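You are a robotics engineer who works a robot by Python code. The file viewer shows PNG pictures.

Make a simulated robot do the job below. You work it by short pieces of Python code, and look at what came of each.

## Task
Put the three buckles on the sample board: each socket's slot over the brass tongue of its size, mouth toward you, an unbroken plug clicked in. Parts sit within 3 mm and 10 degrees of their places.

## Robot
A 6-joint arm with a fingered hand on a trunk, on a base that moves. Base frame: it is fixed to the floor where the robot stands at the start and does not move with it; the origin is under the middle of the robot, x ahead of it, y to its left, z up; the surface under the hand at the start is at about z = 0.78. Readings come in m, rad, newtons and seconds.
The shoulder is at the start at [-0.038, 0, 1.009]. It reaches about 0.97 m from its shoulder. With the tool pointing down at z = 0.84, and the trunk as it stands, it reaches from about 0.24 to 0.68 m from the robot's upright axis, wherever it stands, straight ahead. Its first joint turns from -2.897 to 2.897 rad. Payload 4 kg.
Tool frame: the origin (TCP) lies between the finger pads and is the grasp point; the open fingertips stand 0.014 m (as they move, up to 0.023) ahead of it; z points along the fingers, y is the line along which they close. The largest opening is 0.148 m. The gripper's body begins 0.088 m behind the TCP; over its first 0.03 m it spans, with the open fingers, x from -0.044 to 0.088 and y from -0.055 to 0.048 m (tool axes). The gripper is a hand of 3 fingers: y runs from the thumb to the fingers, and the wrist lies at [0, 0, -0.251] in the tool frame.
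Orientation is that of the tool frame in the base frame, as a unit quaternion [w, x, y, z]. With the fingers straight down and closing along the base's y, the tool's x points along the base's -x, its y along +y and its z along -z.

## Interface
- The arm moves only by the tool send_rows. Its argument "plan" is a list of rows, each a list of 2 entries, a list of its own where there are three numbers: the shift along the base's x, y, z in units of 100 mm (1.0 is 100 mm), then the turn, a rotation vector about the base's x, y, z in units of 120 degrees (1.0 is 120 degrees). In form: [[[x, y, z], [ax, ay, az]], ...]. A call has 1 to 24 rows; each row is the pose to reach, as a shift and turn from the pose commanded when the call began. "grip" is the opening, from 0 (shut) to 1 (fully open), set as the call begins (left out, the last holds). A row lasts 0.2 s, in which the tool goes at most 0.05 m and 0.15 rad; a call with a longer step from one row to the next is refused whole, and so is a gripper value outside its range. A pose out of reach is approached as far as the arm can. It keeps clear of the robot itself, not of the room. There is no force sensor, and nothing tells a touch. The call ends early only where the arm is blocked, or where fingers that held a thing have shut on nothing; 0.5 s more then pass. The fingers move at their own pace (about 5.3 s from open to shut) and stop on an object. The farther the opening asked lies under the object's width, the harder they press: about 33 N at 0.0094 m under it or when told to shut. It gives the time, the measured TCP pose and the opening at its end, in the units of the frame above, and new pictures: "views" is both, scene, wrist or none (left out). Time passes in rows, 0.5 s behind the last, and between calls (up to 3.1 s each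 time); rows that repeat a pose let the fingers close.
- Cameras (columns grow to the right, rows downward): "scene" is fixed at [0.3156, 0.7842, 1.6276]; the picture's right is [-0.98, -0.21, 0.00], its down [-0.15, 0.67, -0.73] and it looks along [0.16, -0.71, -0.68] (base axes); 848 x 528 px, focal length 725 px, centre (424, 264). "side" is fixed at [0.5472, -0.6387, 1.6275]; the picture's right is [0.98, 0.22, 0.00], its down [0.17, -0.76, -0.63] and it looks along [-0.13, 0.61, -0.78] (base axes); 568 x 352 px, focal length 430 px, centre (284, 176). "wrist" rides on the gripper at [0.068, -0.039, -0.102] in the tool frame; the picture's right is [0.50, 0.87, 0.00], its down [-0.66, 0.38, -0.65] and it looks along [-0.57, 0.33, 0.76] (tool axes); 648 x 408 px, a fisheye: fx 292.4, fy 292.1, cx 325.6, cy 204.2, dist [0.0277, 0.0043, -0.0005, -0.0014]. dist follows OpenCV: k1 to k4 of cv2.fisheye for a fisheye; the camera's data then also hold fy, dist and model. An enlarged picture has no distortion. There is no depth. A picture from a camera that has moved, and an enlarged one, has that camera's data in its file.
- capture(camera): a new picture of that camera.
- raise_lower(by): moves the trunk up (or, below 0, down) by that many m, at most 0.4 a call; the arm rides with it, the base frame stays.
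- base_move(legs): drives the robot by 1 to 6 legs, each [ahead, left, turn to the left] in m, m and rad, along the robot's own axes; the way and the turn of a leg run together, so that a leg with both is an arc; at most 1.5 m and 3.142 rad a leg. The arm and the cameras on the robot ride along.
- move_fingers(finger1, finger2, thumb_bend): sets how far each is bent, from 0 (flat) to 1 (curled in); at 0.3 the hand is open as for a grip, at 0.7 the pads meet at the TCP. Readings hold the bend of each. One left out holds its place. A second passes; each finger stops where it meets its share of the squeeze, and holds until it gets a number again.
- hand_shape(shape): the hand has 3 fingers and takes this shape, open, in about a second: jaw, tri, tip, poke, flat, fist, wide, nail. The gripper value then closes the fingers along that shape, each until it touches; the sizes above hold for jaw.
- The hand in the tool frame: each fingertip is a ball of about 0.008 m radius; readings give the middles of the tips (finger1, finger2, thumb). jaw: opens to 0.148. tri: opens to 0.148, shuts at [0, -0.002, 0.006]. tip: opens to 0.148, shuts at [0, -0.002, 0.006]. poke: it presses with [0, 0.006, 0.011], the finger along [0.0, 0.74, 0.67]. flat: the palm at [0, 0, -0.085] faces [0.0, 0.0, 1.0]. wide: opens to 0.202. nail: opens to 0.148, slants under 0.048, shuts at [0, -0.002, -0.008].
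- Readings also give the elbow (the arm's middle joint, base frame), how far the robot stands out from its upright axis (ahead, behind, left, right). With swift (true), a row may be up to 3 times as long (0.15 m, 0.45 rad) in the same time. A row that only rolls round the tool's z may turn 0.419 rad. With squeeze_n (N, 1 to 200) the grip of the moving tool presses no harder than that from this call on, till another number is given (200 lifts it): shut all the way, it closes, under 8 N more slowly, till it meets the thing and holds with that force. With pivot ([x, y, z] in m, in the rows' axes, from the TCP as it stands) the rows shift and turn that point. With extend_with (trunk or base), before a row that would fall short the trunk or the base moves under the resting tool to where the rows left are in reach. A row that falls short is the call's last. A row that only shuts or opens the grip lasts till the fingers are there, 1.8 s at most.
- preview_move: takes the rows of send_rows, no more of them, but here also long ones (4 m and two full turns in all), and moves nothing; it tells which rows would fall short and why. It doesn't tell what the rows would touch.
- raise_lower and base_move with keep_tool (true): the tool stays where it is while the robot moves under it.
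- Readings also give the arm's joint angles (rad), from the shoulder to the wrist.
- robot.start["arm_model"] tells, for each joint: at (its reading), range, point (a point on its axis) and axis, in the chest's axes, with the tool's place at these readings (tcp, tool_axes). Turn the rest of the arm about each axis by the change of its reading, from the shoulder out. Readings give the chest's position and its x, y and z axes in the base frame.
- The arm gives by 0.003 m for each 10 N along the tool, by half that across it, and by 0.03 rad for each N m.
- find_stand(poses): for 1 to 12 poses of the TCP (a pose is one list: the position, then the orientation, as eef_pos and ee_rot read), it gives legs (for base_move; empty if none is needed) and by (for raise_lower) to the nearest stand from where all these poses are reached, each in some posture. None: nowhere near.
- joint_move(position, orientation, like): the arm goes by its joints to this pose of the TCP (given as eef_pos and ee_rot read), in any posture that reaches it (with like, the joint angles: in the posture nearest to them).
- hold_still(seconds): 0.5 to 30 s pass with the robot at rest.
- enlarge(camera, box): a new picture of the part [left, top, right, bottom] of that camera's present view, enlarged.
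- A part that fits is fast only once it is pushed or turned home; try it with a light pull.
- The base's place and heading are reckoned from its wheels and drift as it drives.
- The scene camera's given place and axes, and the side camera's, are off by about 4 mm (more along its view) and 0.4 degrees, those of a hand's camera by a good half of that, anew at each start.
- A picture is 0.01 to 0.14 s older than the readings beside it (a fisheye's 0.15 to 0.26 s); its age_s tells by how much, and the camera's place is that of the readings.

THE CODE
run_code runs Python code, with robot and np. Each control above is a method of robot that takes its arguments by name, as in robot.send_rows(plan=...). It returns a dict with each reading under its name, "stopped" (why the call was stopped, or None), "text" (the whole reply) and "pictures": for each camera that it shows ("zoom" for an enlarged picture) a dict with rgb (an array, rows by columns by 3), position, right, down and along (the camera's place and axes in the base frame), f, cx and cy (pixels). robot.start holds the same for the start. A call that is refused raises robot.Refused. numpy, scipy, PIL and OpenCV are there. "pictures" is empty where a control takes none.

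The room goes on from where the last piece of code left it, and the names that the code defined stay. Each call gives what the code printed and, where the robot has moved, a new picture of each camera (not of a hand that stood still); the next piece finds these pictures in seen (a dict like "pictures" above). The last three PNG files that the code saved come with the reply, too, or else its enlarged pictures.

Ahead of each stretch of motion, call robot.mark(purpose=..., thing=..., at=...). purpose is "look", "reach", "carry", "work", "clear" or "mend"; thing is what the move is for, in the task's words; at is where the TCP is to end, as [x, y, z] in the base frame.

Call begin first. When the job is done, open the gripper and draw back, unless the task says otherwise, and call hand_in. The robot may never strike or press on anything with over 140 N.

Request:
begin()

```text
The code runs in /workdir/runs/start0.
t: 0.0
eef_pos: [0.3332, -0.2598, 1.0696]
ee_rot: [0.0, 0.0, 1.0, 0.0]
width: 0.1481
shape: jaw
bend: [0.3, 0.3, 0.3]
fingertips: [[0.0704, 0.0412, 0.0058], [-0.0709, 0.0411, 0.0062], [-0.0003, -0.0818, 0.0059]]
joint angles: [0.709, 0.038, 0.0, 1.628, 0.129, 1.328, -2.302]
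elbow: [0.0746, -0.0348, 1.3676]
trunk travel left (down, up): [-0.159, 0.158]
robot x, y, heading: [0.0022, 0.005, 0.003]
stands out: [0.416, 0.315, 0.335, 0.351]
chest position: [-0.0674, 0.0002, 1.0148]
chest axes: [[0.9812, 0.0, -0.193], [0.0, 1.0, 0.0], [0.193, 0.0, 0.9812]]
at 0 s; pictures: scene, wrist, side
```

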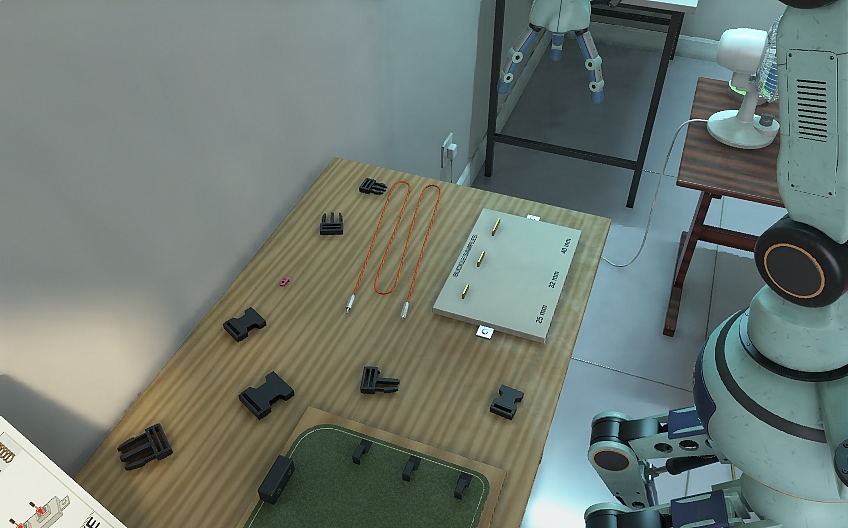

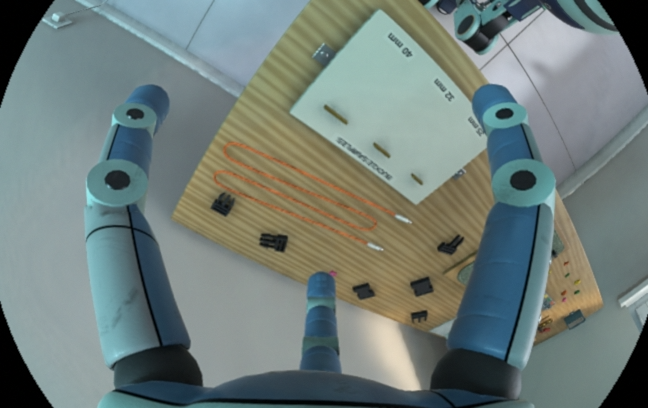

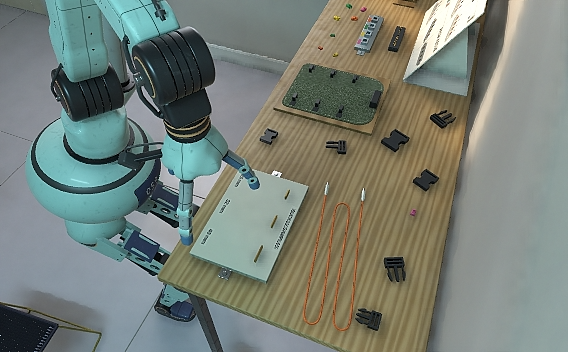

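```python
import numpy as np, cv2
from PIL import Image
print({k:(v if k not in('pictures',) else list(v.keys())) for k,v in robot.start.items()})
for c,p in robot.start['pictures'].items():
    print(c,{k:(v.shape if k=='rgb' else v) for k,v in p.items()})
def zoom(cam,cx,cy,w,h=None):
    h=h or w*0.62
    r=robot.enlarge(camera=cam,box=[int(cx-w/2),int(cy-h/2),int(cx+w/2),int(cy+h/2)])
    return r['pictures']['zoom']
z=zoom('scene',510,275,220,140)
print({k:(v.shape if k=='rgb' else v) for k,v in z.items()})
Image.fromarray(z['rgb']).save('a.png')
```

```text
{'stopped': None, 'text': 't: 0.0\neef_pos: [0.3332, -0.2598, 1.0696]\nee_rot: [0.0, 0.0, 1.0, 0.0]\nwidth: 0.1481\nshape: jaw\nbend: [0.3, 0.3, 0.3]\nfingertips: [[0.0704, 0.0412, 0.0058], [-0.0709, 0.0411, 0.0062], [-0.0003, -0.0818, 0.0059]]\njoint angles: [0.709, 0.038, 0.0, 1.628, 0.129, 1.328, -2.302]\nelbow: [0.0746, -0.0348, 1.3676]\ntrunk travel left (down, up): [-0.159, 0.158]\nrobot x, y, heading: [0.0022, 0.005, 0.003]\nstands out: [0.416, 0.315, 0.335, 0.351]\nchest position: [-0.0674, 0.0002, 1.0148]\nchest axes: [[0.9812, 0.0, -0.193], [0.0, 1.0, 0.0], [0.193, 0.0, 0.9812]]', 't': 0.0, 'eef_pos': [0.3332, -0.2598, 1.0696], 'ee_rot': [0.0, 0.0, 1.0, 0.0], 'width': 0.1481, 'shape': 'jaw', 'bend': [0.3, 0.3, 0.3], 'fingertips': [[0.0704, 0.0412, 0.0058], [-0.0709, 0.0411, 0.0062], [-0.0003, -0.0818, 0.0059]], 'joint angles': [0.709, 0.038, 0.0, 1.628, 0.129, 1.328, -2.302], 'elbow': [0.0746, -0.0348, 1.3676], 'trunk travel left (down, up)': [-0.159, 0.158], 'robot x, y, heading': [0.0022, 0.005, 0.003], 'stands out': [0.416, 0.315, 0.335, 0.351], 'chest position': [-0.0674, 0.0002, 1.0148], 'chest axes': [[0.9812, 0.0, -0.193], [0.0, 1.0, 0.0], [0.193, 0.0, 0.9812]], 'pictures': ['scene', 'wrist', 'side'],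 'arm_model': {'at': [0.70843, 0.03875, 0.0, 1.62822, 0.12985, 1.32802, -2.30139], 'range': [[-2.86234, 2.86234], [-1.46608, 2.05949], [0.0, 0.0], [0.03491, 2.56563], [-2.86234, 2.86234], [-2.00713, 2.00713], [-3.00197, 3.00197]], 'point': [[0.03, 0.0, -0.1675], [0.03, 0.0, 0.0], [0.0333, -0.0028, 0.1122], [0.0699, -0.0341, 0.3726], [0.1562, -0.1081, 0.3999], [0.3339, -0.2603, 0.3773], [0.3474, -0.2603, 0.3086]], 'axis': [[0.0, 0.0, -1.0], [0.6506, 0.7594, 0.0], [0.0, 0.0, 0.0], [0.6506, 0.7594, 0.0], [0.7559, -0.6476, -0.096], [0.6546, 0.7449, 0.1289], [0.1933, 0.0, -0.9811]], 'slides': [False, False, False, False, False, False, False], 'tcp': [0.3823, -0.2603, 0.1314], 'tool_axes': [[-0.9811, -0.0002, -0.1933], [-0.0002, 1.0, -0.0001], [0.1933, 0.0, -0.9811]]}}
scene {'position': array([0.3156, 0.7842, 1.6276]), 'right': array([-0.9769, -0.2135,  0.    ]), 'down': array([-0.1458,  0.6673, -0.7304]), 'along': array([ 0.156 , -0.7136, -0.683 ]), 'f': 725.3, 'cx': 424.0, 'cy': 264.0, 'age_s': 0.086, 'rgb': (528, 848, 3)}
wrist {'position': array([ 0.2653, -0.2998,  1.1722]), 'right': array([-4.989e-01,  8.666e-01,  5.000e-04]), 'down': array([0.6564, 0.3774, 0.6532]), 'along': array([ 0.5659,  0.3263, -0.7572]), 'f': 292.4, 'cx': 325.6, 'cy': 204.2, 'fy': 292.1, 'dist': array([ 0.0277,  0.0043, -0.0005, -0.0014]), 'model': 'fisheye', 'age_s': 0.177, 'rgb': (408, 648, 3)}
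side {'position': array([ 0.5472, -0.6387,  1.6275]), 'right': array([0.9765, 0.2153, 0.    ]), 'down': array([ 0.168 , -0.762 , -0.6254]), 'along': array([-0.1346,  0.6107, -0.7803]), 'f': 430.0, 'cx': 284.0, 'cy': 176.0, 'age_s': 0.073, 'rgb': (352, 568, 3)}
{'position': array([0.3156, 0.7842, 1.6276]), 'right': array([-0.9769, -0.2135,  0.    ]), 'down': array([-0.1458,  0.6673, -0.7304]), 'along': array([ 0.156 , -0.7136, -0.683 ]), 'f': 2735.5, 'cx': 99.7, 'cy': 222.5, 'age_s': 0.086, 'rgb': (528, 848, 3)}
at 0 s; pictures: a.png
```

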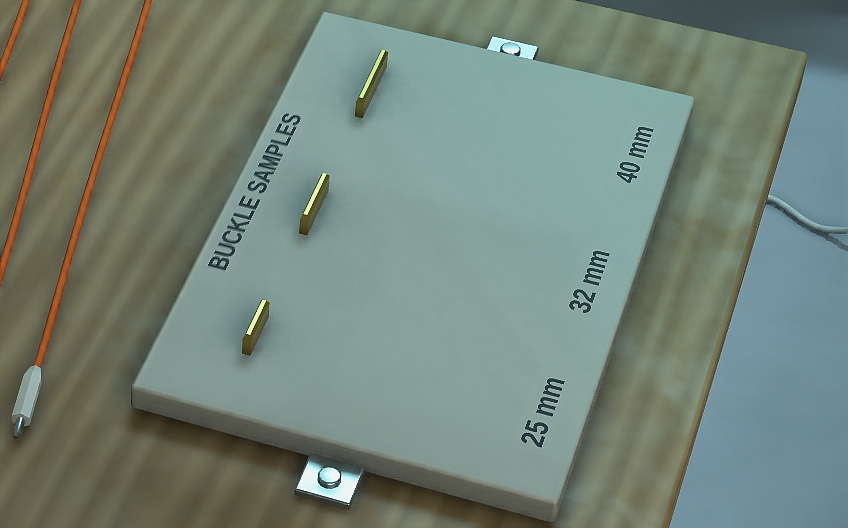

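```python
parts={'A':(372,186),'B':(332,224),'C':(244,324),'D':(266,394),'E':(379,381),'F':(506,402),'G':(146,447)}
Z={}
for k,(x,y) in parts.items():
    Z[k]=zoom('scene',x,y,112,70)
def mosaic(ims,cols,name):
    h,w=ims[0].shape[:2]
    rows=(len(ims)+cols-1)//cols
    M=np.zeros((rows*h,cols*w,3),np.uint8)
    for i,im in enumerate(ims):
        M[(i//cols)*h:(i//cols)*h+im.shape[0],(i%cols)*w:(i%cols)*w+im.shape[1]]=im
    Image.fromarray(M).save(name)
mosaic([Z[k]['rgb'] for k in 'ABEG'],2,'a.png')
mosaic([Z[k]['rgb'] for k in 'CDF'],2,'b.png')
```

```text
at 0 s; pictures: a.png, b.png
```

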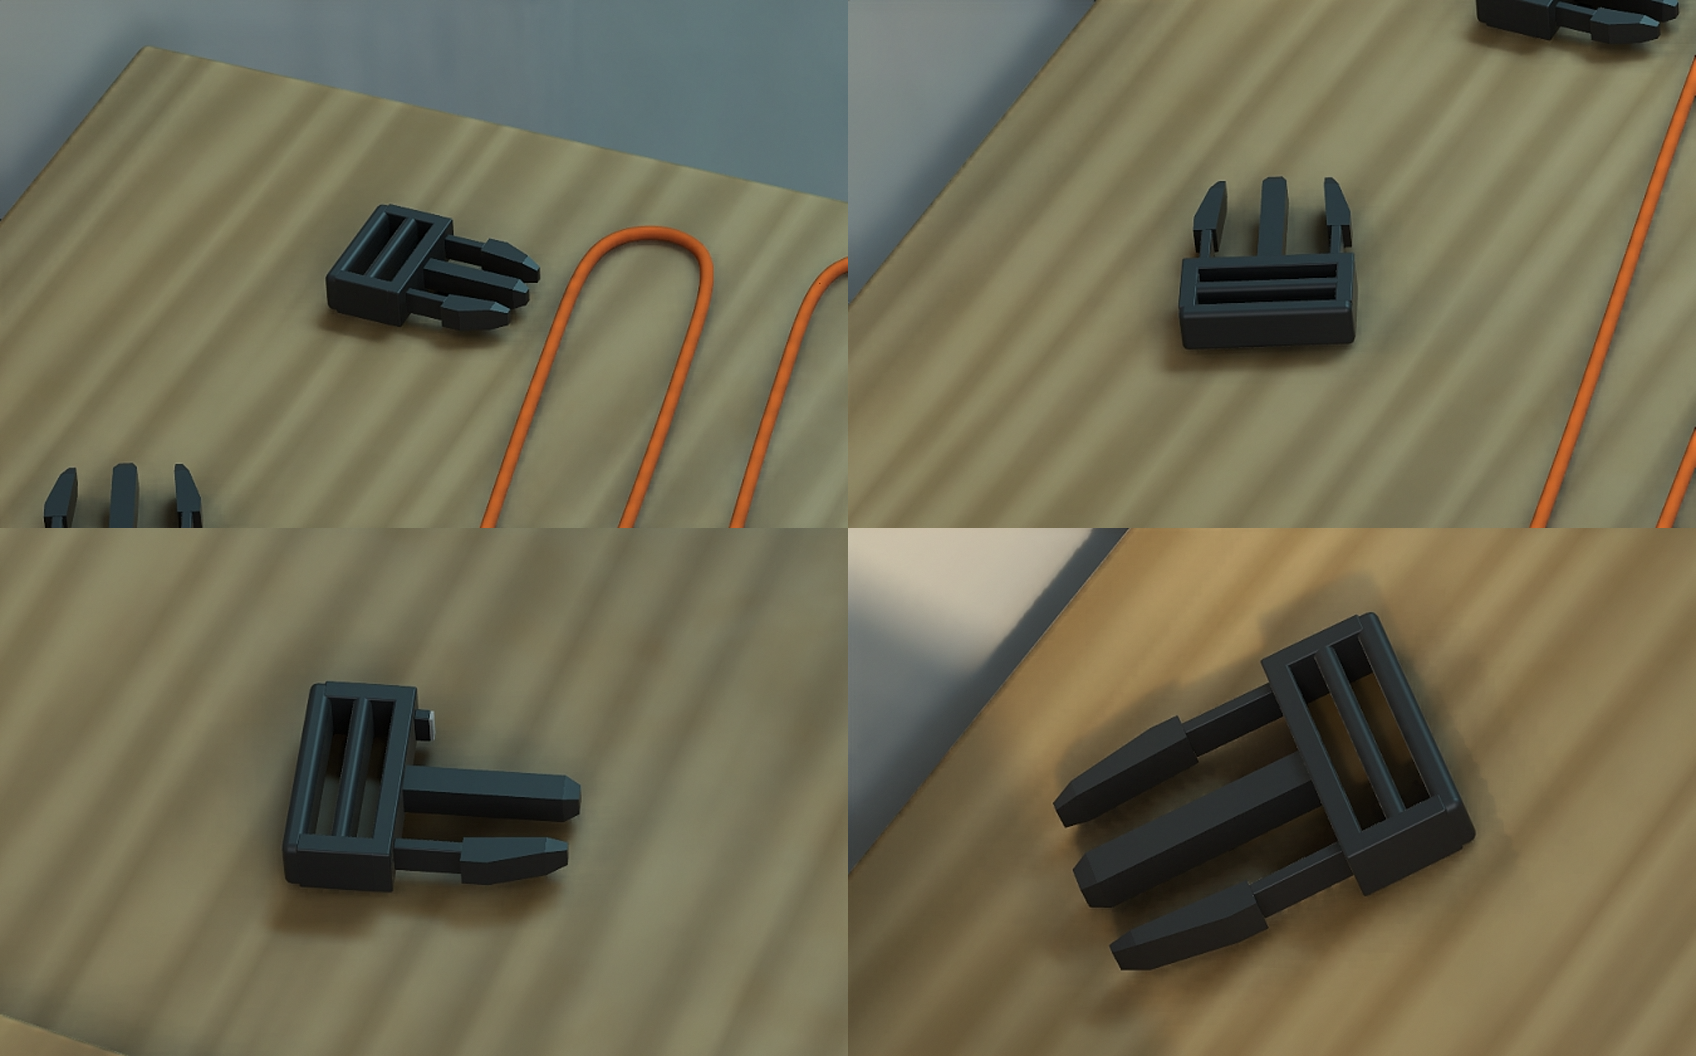

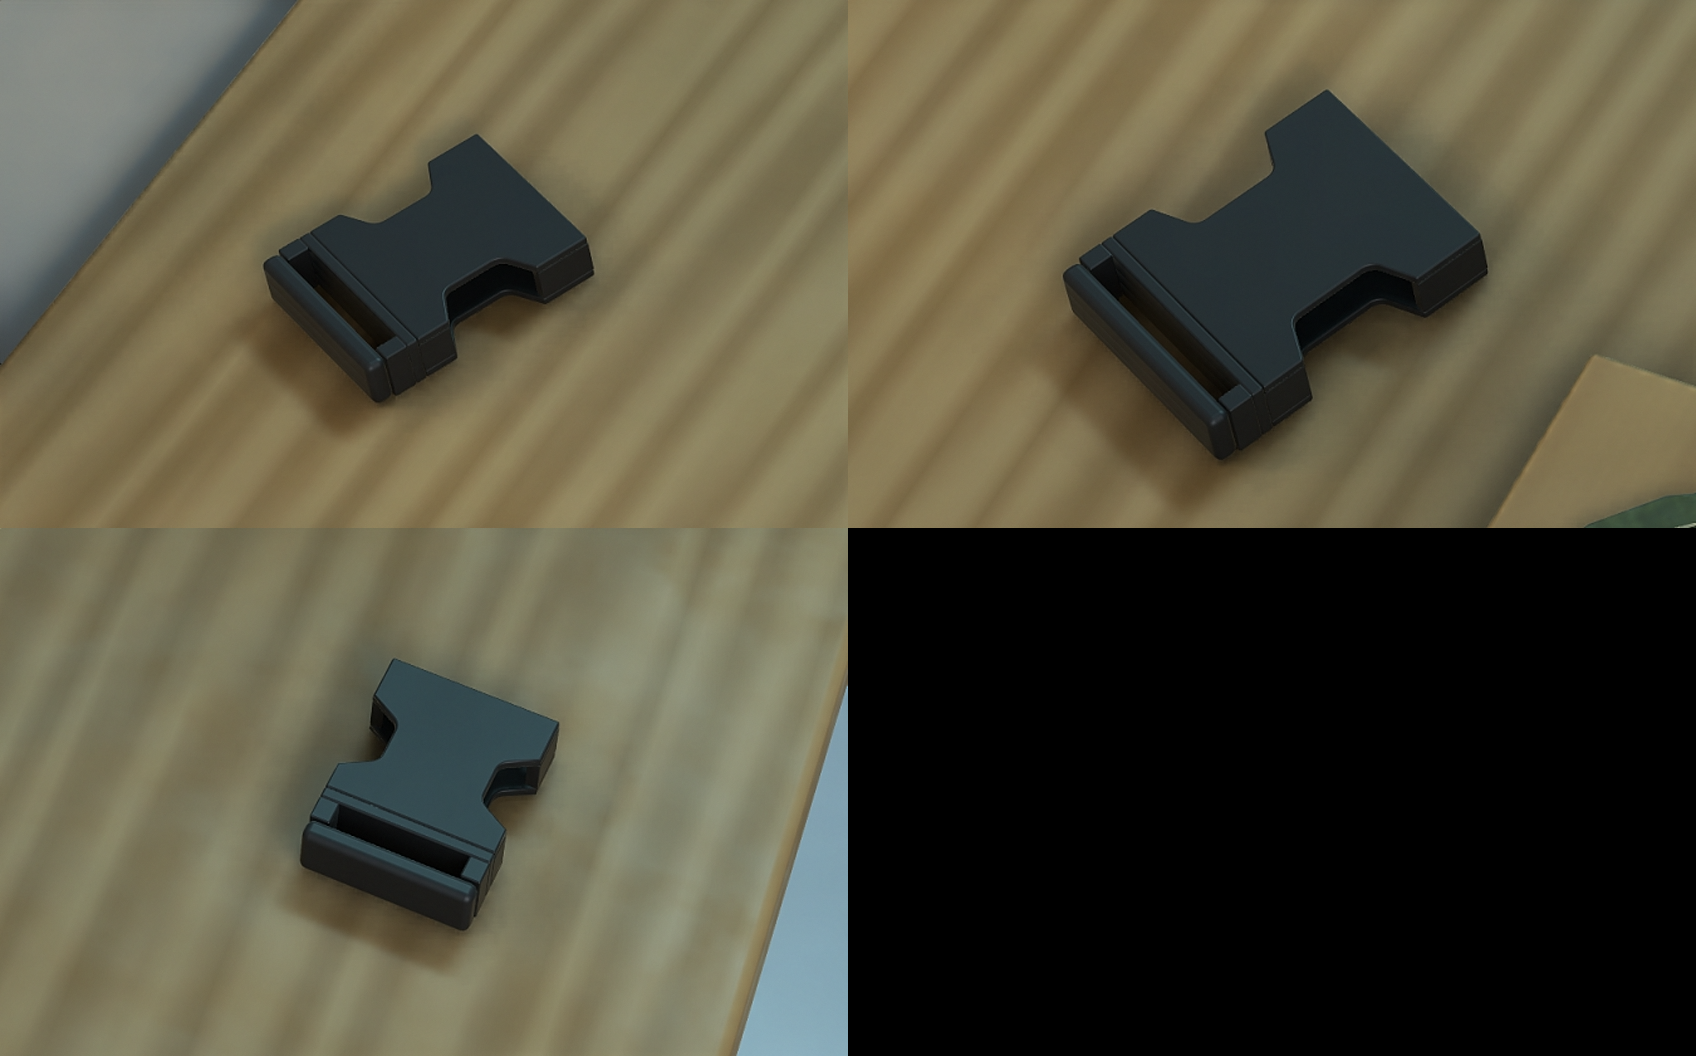

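```python
sparts={'A':(368,318),'B':(395,269),'C':(426,180),'D':(395,140),'E':(336,147),'F':(269,136),'G':(443,119)}
S={}
for k,(x,y) in sparts.items():
    S[k]=zoom('side',x,y,71,44)
print(S['A']['rgb'].shape,S['A']['f'])
mosaic([S[k]['rgb'] for k in 'ABEG'],2,'a.png')
mosaic([S[k]['rgb'] for k in 'CDF'],2,'b.png')
S['board']=zoom('side',255,230,200,124)
Image.fromarray(S['board']['rgb']).save('c.png')
```

```text
(352, 568, 3) 3440.2
at 0 s; pictures: a.png, b.png, c.png
```

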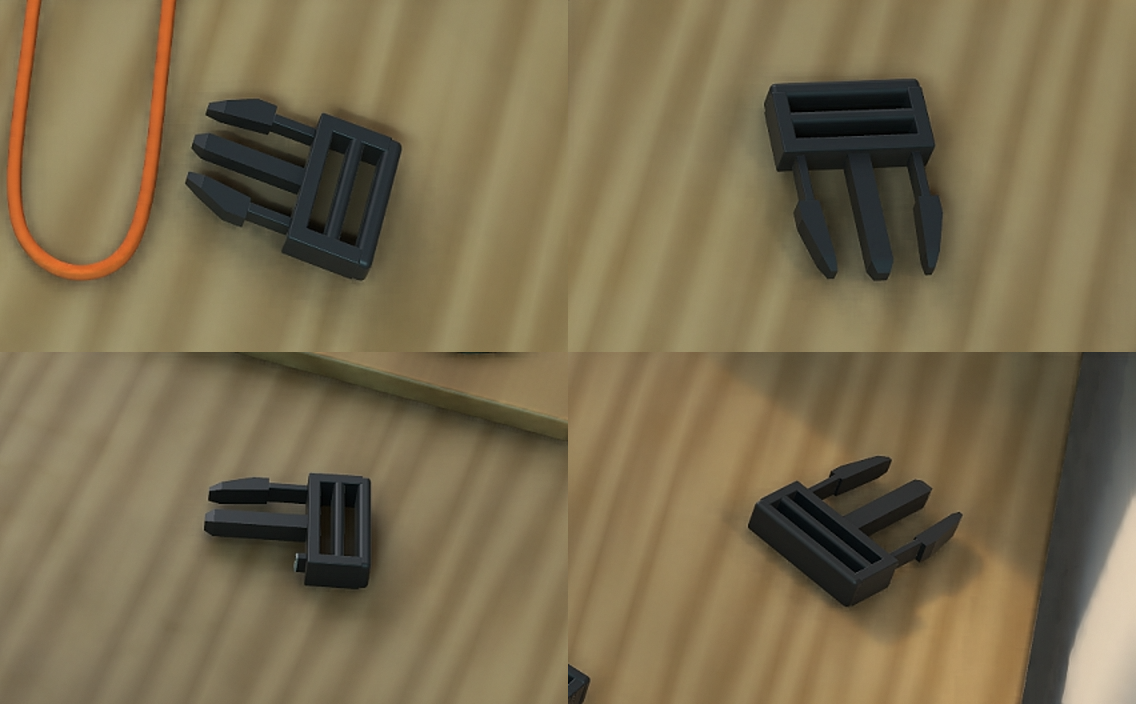

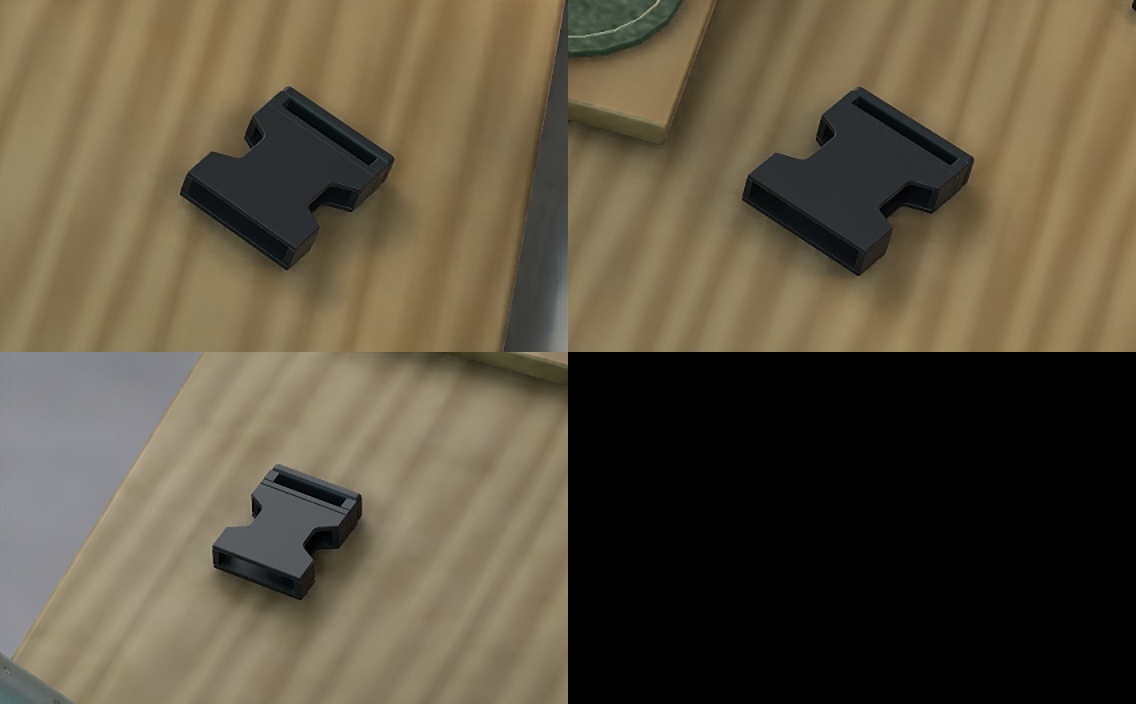

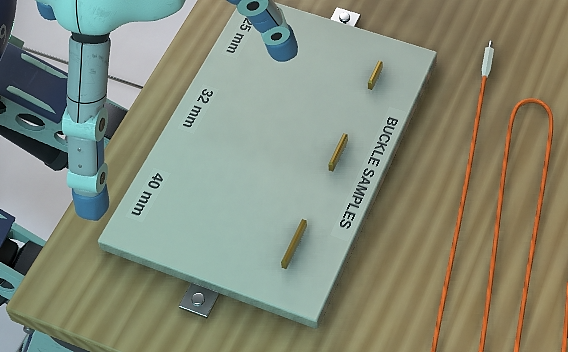

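```python
def ray(p,u,v):
    d=np.array(p['along'])+np.array(p['right'])*(u-p['cx'])/p['f']+np.array(p['down'])*(v-p['cy'])/p.get('fy',p['f'])
    return np.array(p['position'],float),d/np.linalg.norm(d)
def onz(p,u,v,z):
    o,d=ray(p,u,v); return o+d*(z-o[2])/d[2]
def tri(*obs):
    A=np.zeros((3,3));b=np.zeros(3);rs=[]
    for p,u,v in obs:
        o,d=ray(p,u,v);M=np.eye(3)-np.outer(d,d);A+=M;b+=M@o;rs.append((o,M))
    X=np.linalg.solve(A,b)
    return X,[np.round(M@(X-o)*1000,1) for o,M in rs]
def proj(p,X):
    X=np.atleast_2d(X)-np.array(p['position'])
    x=X@np.array(p['right']);y=X@np.array(p['down']);z=X@np.array(p['along'])
    if p.get('model')=='fisheye':
        r=np.hypot(x,y);th=np.arctan2(r,z);k=p['dist']
        td=th*(1+k[0]*th**2+k[1]*th**4+k[2]*th**6+k[3]*th**8)
        return np.c_[p['cx']+p['f']*td*x/r,p['cy']+p['fy']*td*y/r]
    return np.c_[p['cx']+p['f']*x/z,p['cy']+p.get('fy',p['f'])*y/z]
np.set_printoptions(precision=4,suppress=True,linewidth=150)
for k,(x,y) in {'t40':(496,227),'t32':(481,259),'t25':(466,292)}.items():
    Z[k]=zoom('scene',x,y,106,66)
for k,(x,y) in {'t40':(258,254),'t32':(274,222),'t25':(287,194)}.items():
    S[k]=zoom('side',x,y,71,44)
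W0={}
for k,(x,y) in {'t40':(336,114),'t32':(381,149),'t25':(417,179)}.items():
    W0[k]=zoom('wrist',x,y,81,51)
print({k:(v.shape if k=='rgb' else v) for k,v in W0['t40'].items()})
mosaic([Z[k]['rgb'][100:430,250:600] for k in ('t40','t32','t25')],3,'a.png')
mosaic([S[k]['rgb'] for k in ('t40','t32','t25')],3,'b.png')
mosaic([W0[k]['rgb'] for k in ('t40','t32','t25')],3,'c.png')
```

```text
{'position': array([ 0.2653, -0.2998,  1.1722]), 'right': array([-0.4989,  0.8666,  0.0005]), 'down': array([0.6564, 0.3774, 0.6532]), 'along': array([ 0.5659,  0.3263, -0.7572]), 'f': 2211.0, 'cx': 243.9, 'cy': 1041.0, 'age_s': 0.177, 'rgb': (648, 648, 3)}
at 0 s; pictures: a.png, b.png, c.png
```

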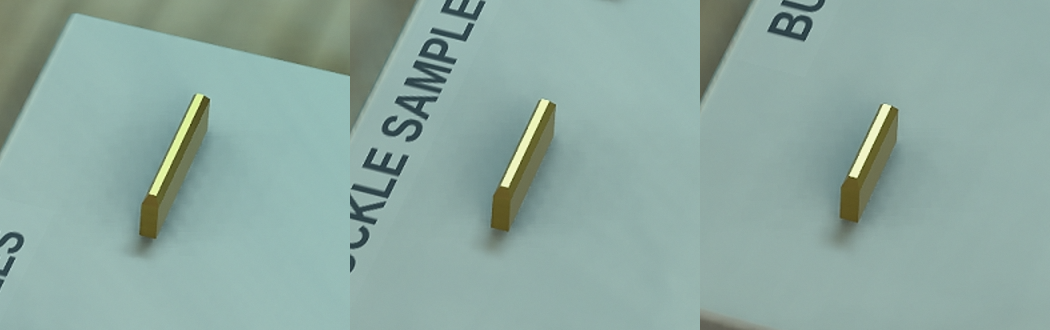

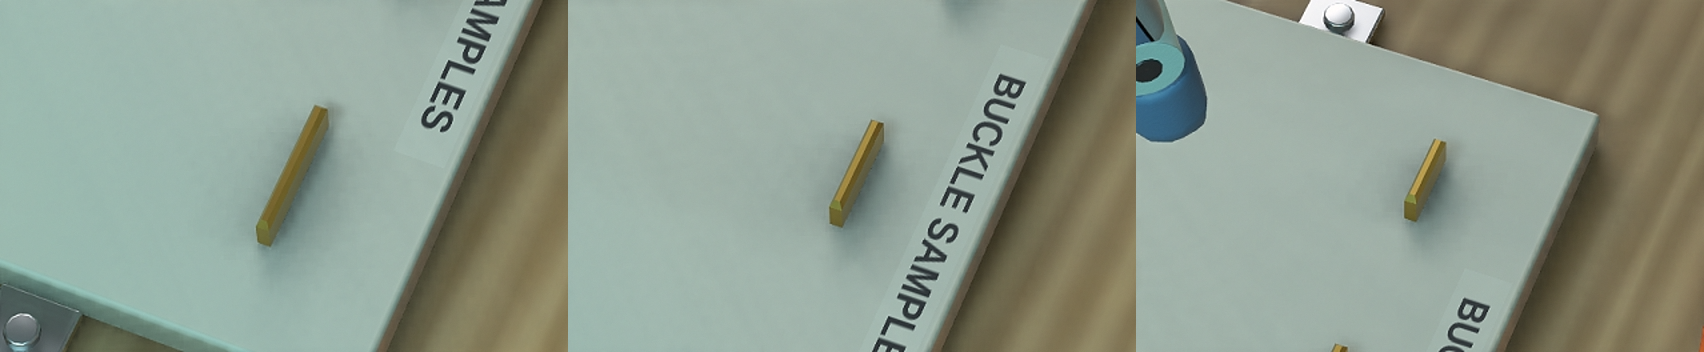

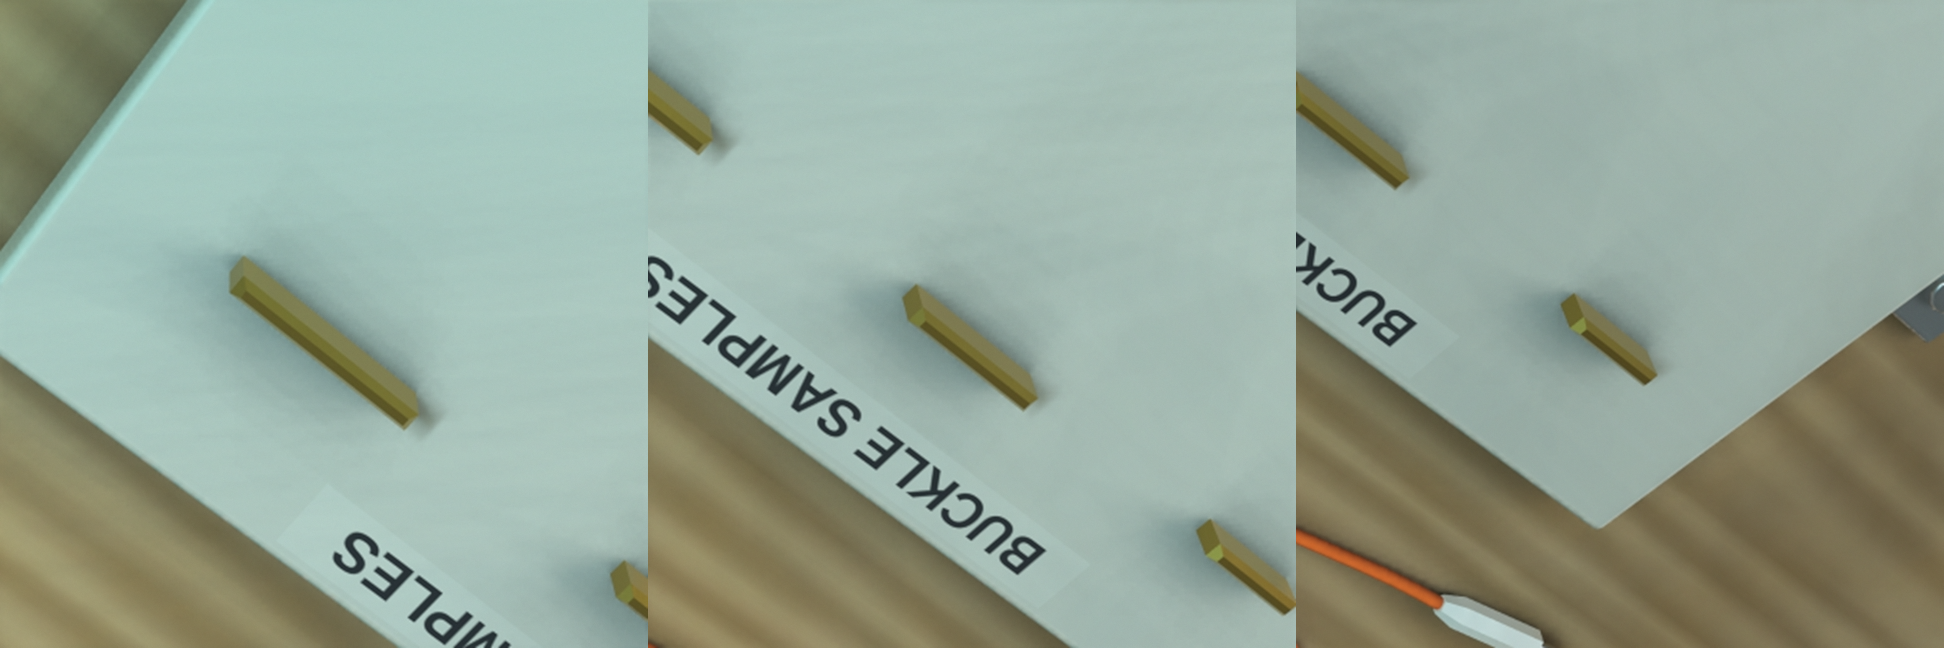

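```python
def T(k,a,b,name=''):
    X,r=tri((Z[k],*a),(S[k],*b)); print(k,name,X,r[0]); return X
pts={}
for k,a,b,c,d in [('t40',(449.5,195),(263,222),(403.5,295.5),(320,106)),('t32',(444.5,200),(269,201),(405,287),(308,121)),('t25',(437,204.5),(275.5,195),(403,278.5),(303,140))]:
    p=T(k,a,b,'-y');q=T(k,c,d,'+y');print(' len',np.linalg.norm(p-q),'mid',(p+q)/2,'ang',np.degrees(np.arctan2(*(q-p)[[1,0]])))
# sockets: mouth top corners
for k,a,b,c,d in [('C',(477,134),(188,172),(587,238),(295,249)),('D',(1327-848,90),(748-568,176),(1480-848,235),(865-568,251)),('F',(394,659-528),(213,545-352),(559,722-528),(300,576-352))]:
    p=T(k,a,b);q=T(k,c,d);print(' len',np.linalg.norm(p-q))
    p=T(k,a,d);q=T(k,c,b);print(' len',np.linalg.norm(p-q),'mid',(p+q)/2,'ang',np.degrees(np.arctan2(*(q-p)[[1,0]])))
```

```text
t40 -y [ 0.3959 -0.2275  0.7996] [-2.8 -0.5  0.3]
t40 +y [ 0.4015 -0.1904  0.7998] [-2.2 -0.4  0.2]
 len 0.03754184857458297 mid [ 0.3987 -0.2089  0.7997] ang 81.40835805294876
t32 -y [ 0.4101 -0.1352  0.7993] [-2.4 -0.4  0.2]
t32 +y [ 0.4144 -0.1065  0.7991] [-2.1 -0.3  0.1]
 len 0.02903336804298105 mid [ 0.4122 -0.1209  0.7992] ang 81.56669533579941
t25 -y [ 0.4231 -0.0497  0.7987] [-2.2 -0.4  0.1]
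t25 +y [ 0.4265 -0.0277  0.7983] [-1.9 -0.3  0. ]
 len 0.022243285261143598 mid [ 0.4248 -0.0387  0.7985] ang 81.23850236154112
C  [0.7324 0.0746 0.7989] [-14.5  -2.7  -5.3]
C  [0.7453 0.0665 0.7661] [11.   1.6  4. ]
 len 0.03619950282895649
C  [0.7557 0.059  0.7824] [-2.2 -0.4 -0.8]
C  [0.7222 0.0822 0.7826] [-1.9 -0.3 -0.6]
 len 0.040764361303599735 mid [0.739  0.0706 0.7825] ang 145.28934164317124
D  [0.6478 0.1891 0.8029] [-17.7  -3.4  -5.1]
D  [0.6591 0.1869 0.7635] [15.2  2.1  4.3]
 len 0.04101424868247847
D  [0.6739 0.1748 0.7834] [-1.8 -0.3 -0.6]
D  [0.6332 0.2012 0.7829] [-1.6 -0.3 -0.4]
 len 0.048420553306641766 mid [0.6535 0.188  0.7832] ang 147.0333539617479
F  [0.3276 0.1295 0.7919] [-15.8  -2.9   1.8]
F  [0.325  0.1337 0.777 ] [14.   2.  -1.6]
 len 0.015658911680352685
F  [0.3424 0.1277 0.7843] [-1.2 -0.2  0.1]
F  [0.3101 0.1355 0.784 ] [-1.  -0.2  0.1]
 len 0.0333266169063462 mid [0.3262 0.1316 0.7841] ang 166.35980671427123
at 0 s; pictures: none, as the robot has not moved
```

```python
# plug body front top corners
for k,a,b,c,d in [('A',(453,218),(288,233),(408,288),(322,113)),('B',(1183-848,259),(933-568,147),(1355-848,253),(783-568,153)),('E',(417,687-528),(306,561-352),(391,856-528),(309,474-352)),('G',(1262-848,660-528),(896-568,560-352),(1350-848,853-528),(799-568,481-352))]:
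    p=T(k,a,b);q=T(k,c,d);print(' len',np.linalg.norm(p-q),'mid',(p+q)/2,'ang',np.degrees(np.arctan2(*(q-p)[[1,0]])))
H1=zoom('scene',552,55,170,106); H2=zoom('side',215,195,190,118)
Image.fromarray(H1['rgb']).save('a.png');Image.fromarray(H2['rgb']).resize((1136,704)).save('b.png')
```

```text
A  [ 0.6471 -0.3097  0.7849] [-3.2 -0.5 -0.6]
A  [ 0.6514 -0.278   0.7854] [-2.1 -0.3 -0.4]
 len 0.03199349223056961 mid [ 0.6492 -0.2938  0.7851] ang 82.25402735339068
B  [ 0.7118 -0.1624  0.7836] [-2.9 -0.5 -0.8]
B  [ 0.6722 -0.1732  0.7839] [-2.8 -0.5 -0.7]
 len 0.04103920294699675 mid [ 0.692  -0.1678  0.7838] ang -164.75066886475636
E  [0.5251 0.135  0.7838] [-1.9 -0.3 -0.2]
E  [0.5201 0.175  0.7829] [-1.3 -0.2 -0.2]
 len 0.040360365365911845 mid [0.5226 0.155  0.7834] ang 97.11963781823576
G  [0.8099 0.3078 0.7825] [-1.6 -0.3 -0.8]
G  [0.776  0.3411 0.7824] [-0.9 -0.1 -0.4]
 len 0.04747410067137519 mid [0.793  0.3244 0.7824] ang 135.4532557074168
at 0 s; pictures: a.png, b.png
```

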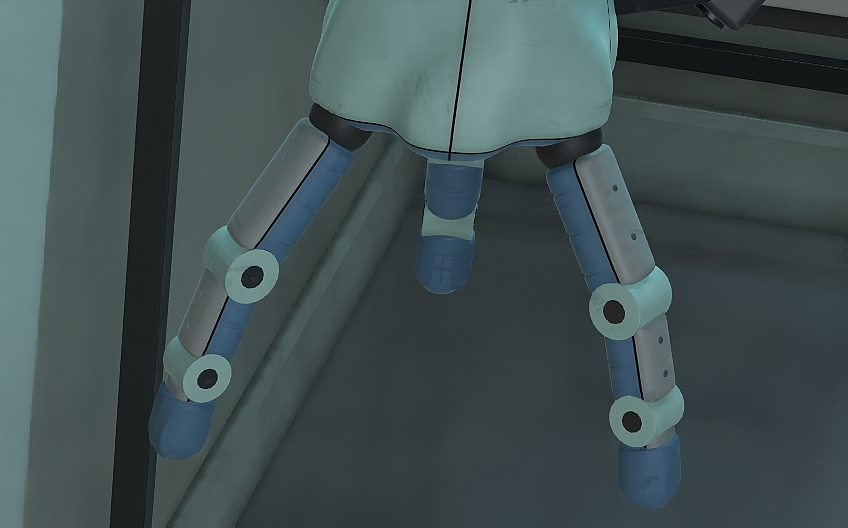

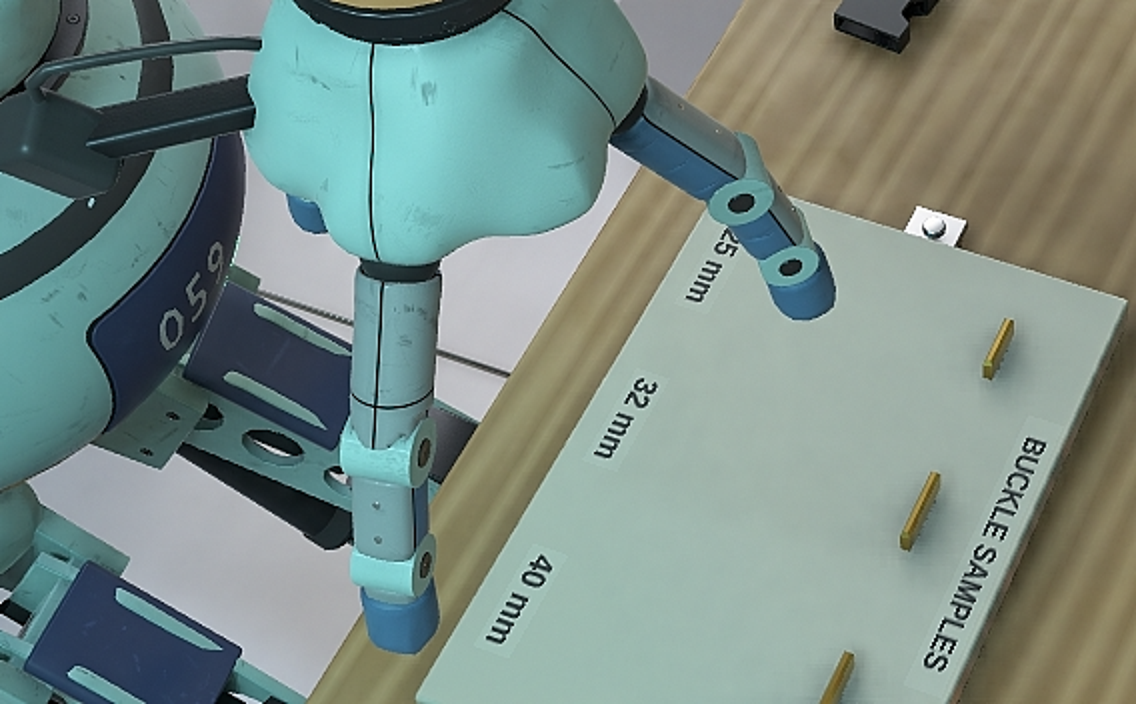

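```python
from scipy.spatial.transform import Rotation as Rot
from scipy.optimize import least_squares
def Rz(deg): return Rot.from_euler('z',deg,degrees=True).as_matrix()
def rect(p,org,R,xr,yr,s=10,gamma=0.55,grid=5):
    xs=np.arange(xr[0],xr[1],1/s);ys=np.arange(yr[1],yr[0],-1/s)
    X,Y=np.meshgrid(xs,ys)
    P=np.array(org)+(np.c_[X.ravel(),Y.ravel(),0*X.ravel()]/1000)@R.T
    uv=proj(p,P).astype(np.float32)
    im=cv2.remap(p['rgb'],uv[:,0].reshape(X.shape),uv[:,1].reshape(X.shape),cv2.INTER_CUBIC)
    im=(255*(im/255.)**gamma).astype(np.uint8)
    for x in range(int(np.ceil(xr[0]/grid))*grid,xr[1],grid):
        u=int((x-xr[0])*s);cv2.putText(im,str(x),(u-8,12),0,0.4,(255,255,0),1)
        for y in range(int(np.ceil(yr[0]/grid))*grid,yr[1],grid):
            v=int((yr[1]-y)*s);cv2.circle(im,(u,v),1,(255,0,0),-1)
    for y in range(int(np.ceil(yr[0]/grid))*grid,yr[1],grid):
        cv2.putText(im,str(y),(0,int((yr[1]-y)*s)+4),0,0.4,(255,255,0),1)
    return im
# socket frame: origin at mouth top centre, x toward slot ; plug frame: origin at shoulder top centre, x toward prong tips
P0={'C':([0.739,0.0706,0.7825],55.3),'D':([0.6535,0.188,0.7832],57.0),'F':([0.3262,0.1316,0.7841],76.4),
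'A':([0.6492,-0.2938,0.7851],172.3),'B':([0.692,-0.1678,0.7838],-74.8),'G':([0.793,0.3244,0.7824],45.5)}
off=np.array([0.002,0.0003,0.0005])
mosaic([rect(Z[k],P0[k][0]+off,Rz(P0[k][1]),(-8,72),(-30,30)) for k in 'FCD'],2,'a.png')
mosaic([rect(Z[k],P0[k][0]+off,Rz(P0[k][1]),(-30,55),(-30,30)) for k in 'ABG'],2,'b.png')
```

```text
at 0 s; pictures: a.png, b.png
```

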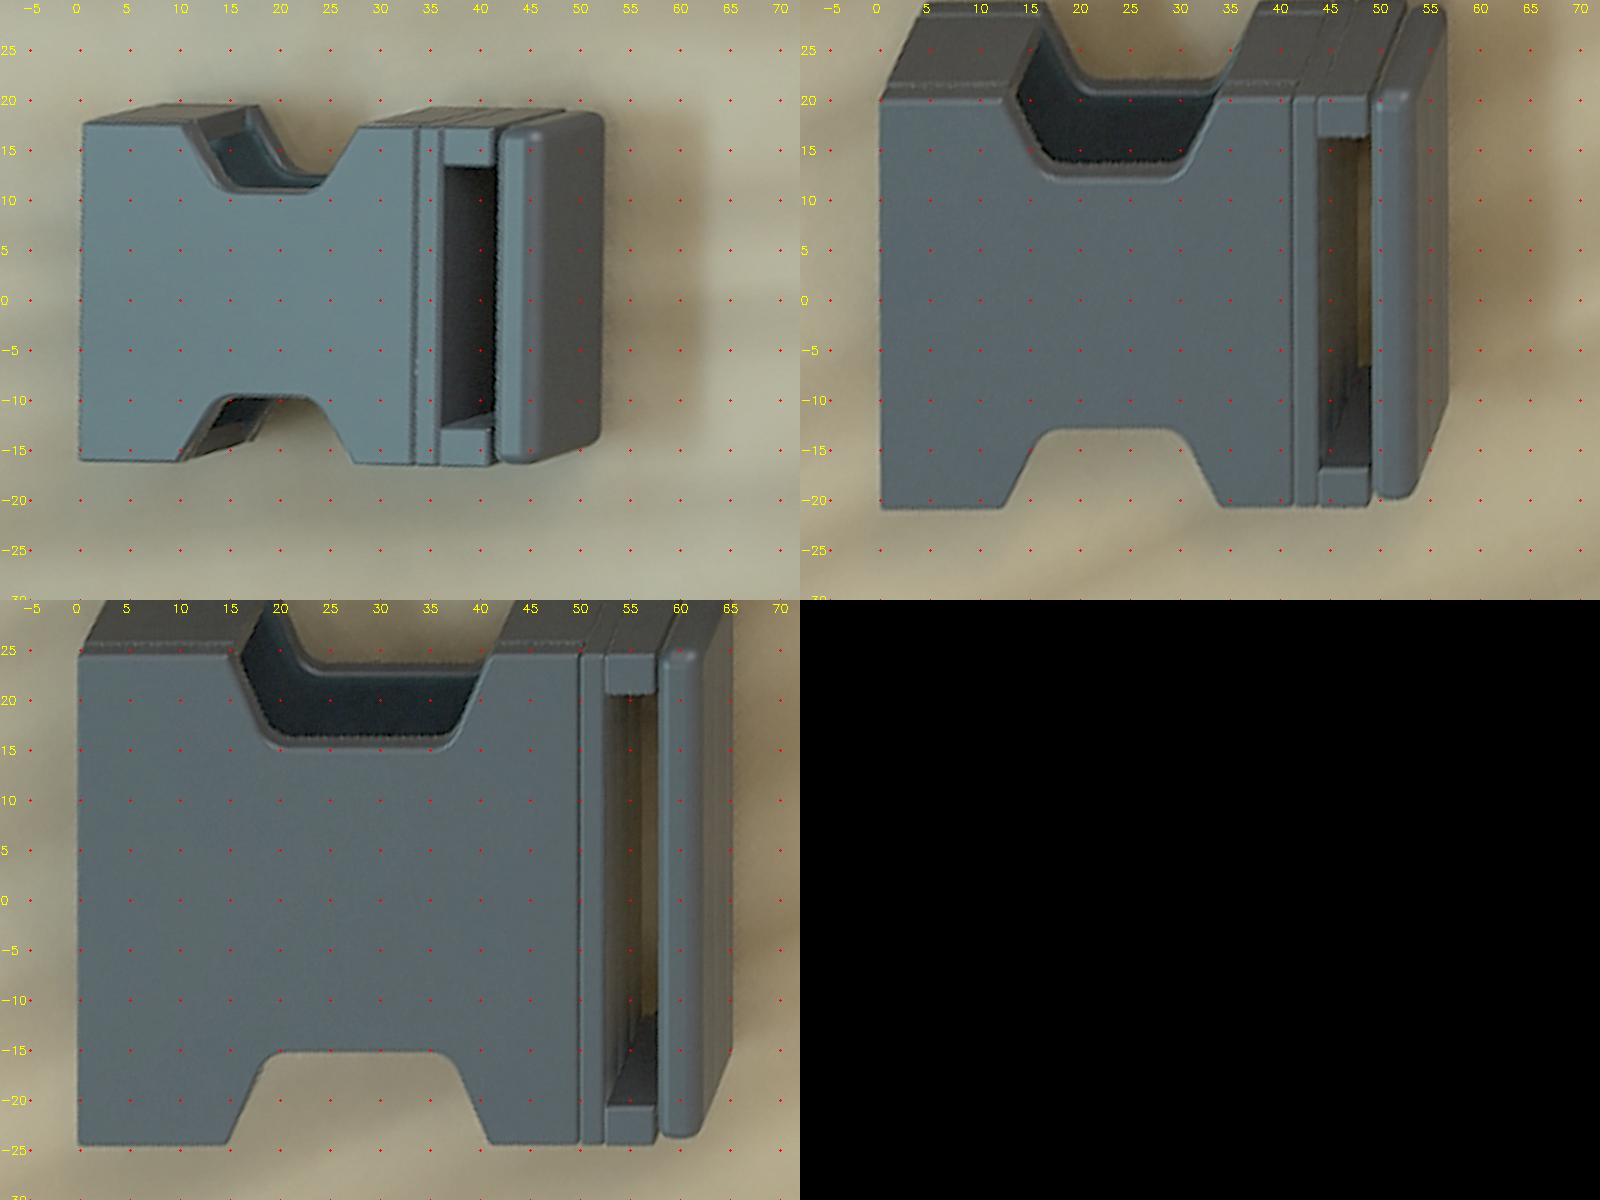

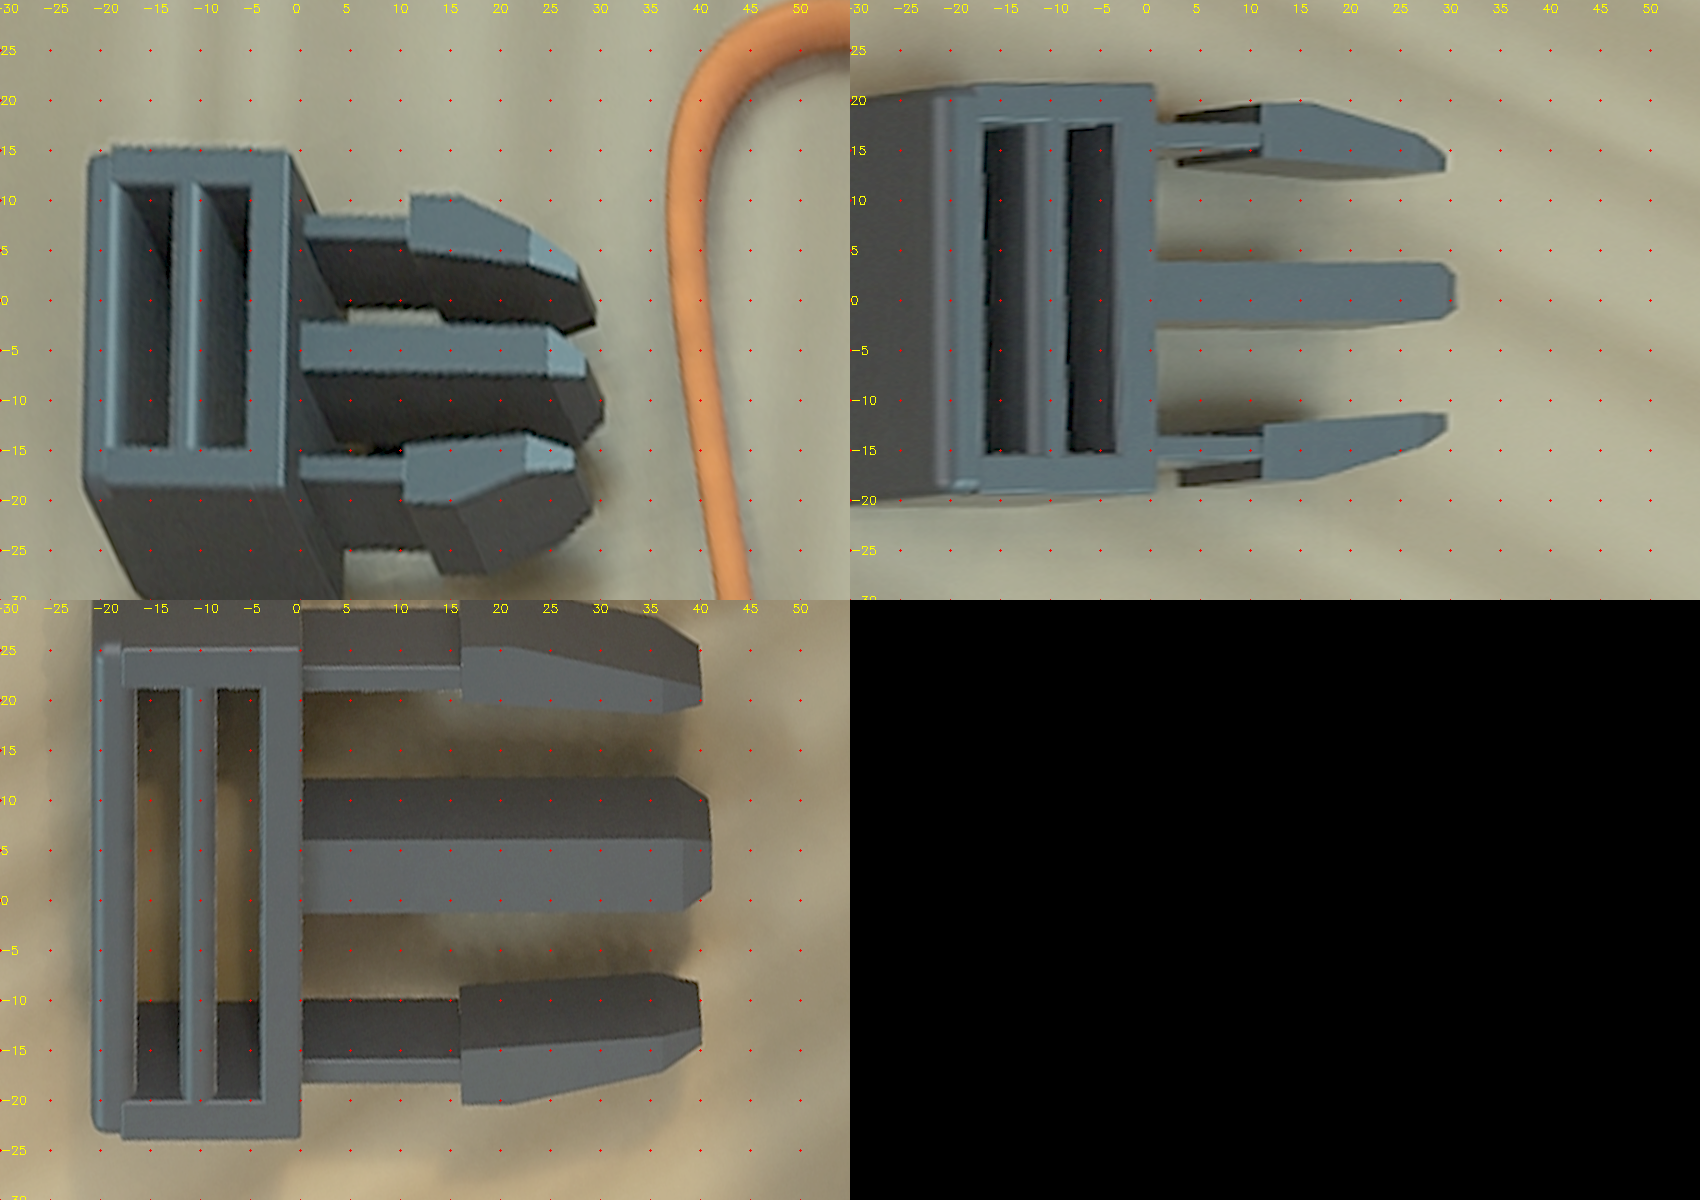

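```python
def toolR(head,tilt=0,roll=0):
    # tool y along heading, z down; tilt>0 points the fingers toward the heading
    R0=np.array([[0,1,0],[1,0,0],[0,0,-1.]])
    return Rz(head)@Rot.from_euler('y',-tilt,degrees=True).as_matrix()@Rot.from_euler('x',roll,degrees=True).as_matrix()@R0
def quat(R):
    q=Rot.from_matrix(R).as_quat(); return [float(q[3]),float(q[0]),float(q[1]),float(q[2])]
def qR(q): return Rot.from_quat([q[1],q[2],q[3],q[0]]).as_matrix()
print(quat(toolR(90)))
poses={'F':([0.328,0.14,0.79],toolR(76)),'C':([0.745,0.078,0.79],toolR(55)),'D':([0.66,0.197,0.79],toolR(57)),
'A':([0.668,-0.296,0.79],toolR(172)),'As':([0.66,-0.28,0.79],toolR(82)),'B':([0.688,-0.15,0.79],toolR(-75,15)),'G':([0.78,0.31,0.79],toolR(45,17)),'G0':([0.78,0.31,0.79],toolR(45,0)),
's25':([0.395,-0.034,0.80],toolR(-8.6)),'s40':([0.355,-0.2,0.80],toolR(-8.6)),'p25':([0.33,-0.025,0.80],toolR(-8.6)),'p32':([0.305,-0.105,0.80],toolR(-8.6,17)),'p40':([0.275,-0.19,0.80],toolR(-8.6,17))}
for k,(p,R) in poses.items():
    r=robot.find_stand(poses=[list(p)+quat(R)]);print(k,r['text'].replace('\n',' | '))
r=robot.find_stand(poses=[list(p)+quat(R) for k,(p,R) in poses.items() if k not in('G0',)]);print(r['text'])
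a=zoom('side',130,220,280,174);b=zoom('scene',660,390,376,234);c=zoom('scene',480,130,376,234)
Image.fromarray(a['rgb']).resize((1136,704)).save('a.png');Image.fromarray(b['rgb']).save('b.png');Image.fromarray(c['rgb']).save('c.png')
```

```text
[0.0, 1.1102230246251565e-16, 1.0, 0.0]
F legs: [] | by: 0.0
C legs: [[0.225, 0.075, 0.0]] | by: -0.1
D legs: [[0.15, 0.075, 0.0]] | by: 0.0
A legs: [[0.225, 0.075, 0.0]] | by: -0.1
As legs: [[0.225, 0.075, 0.0]] | by: -0.1
B legs: [[0.15, 0.075, 0.0]] | by: 0.0
G legs: [[0.225, 0.075, 0.0]] | by: -0.1
G0 legs: [[0.3, 0.15, 0.0]] | by: -0.1
s25 legs: [] | by: 0.0
s40 legs: [] | by: 0.0
p25 legs: [] | by: 0.0
p32 legs: [] | by: 0.0
p40 legs: [] | by: 0.0
legs: None
by: None
Traceback (most recent call last):
  File "code8", line 16, in <module>
    a=zoom('side',130,220,280,174);b=zoom('scene',660,390,376,234);c=zoom('scene',480,130,376,234)
  File "code1", line 9, in zoom
    r=robot.enlarge(camera=cam,box=[int(cx-w/2),int(cy-h/2),int(cx+w/2),int(cy+h/2)])
Refused: -10 is not a number from 0 to 568
at 0 s; pictures: scene, wrist, side
```

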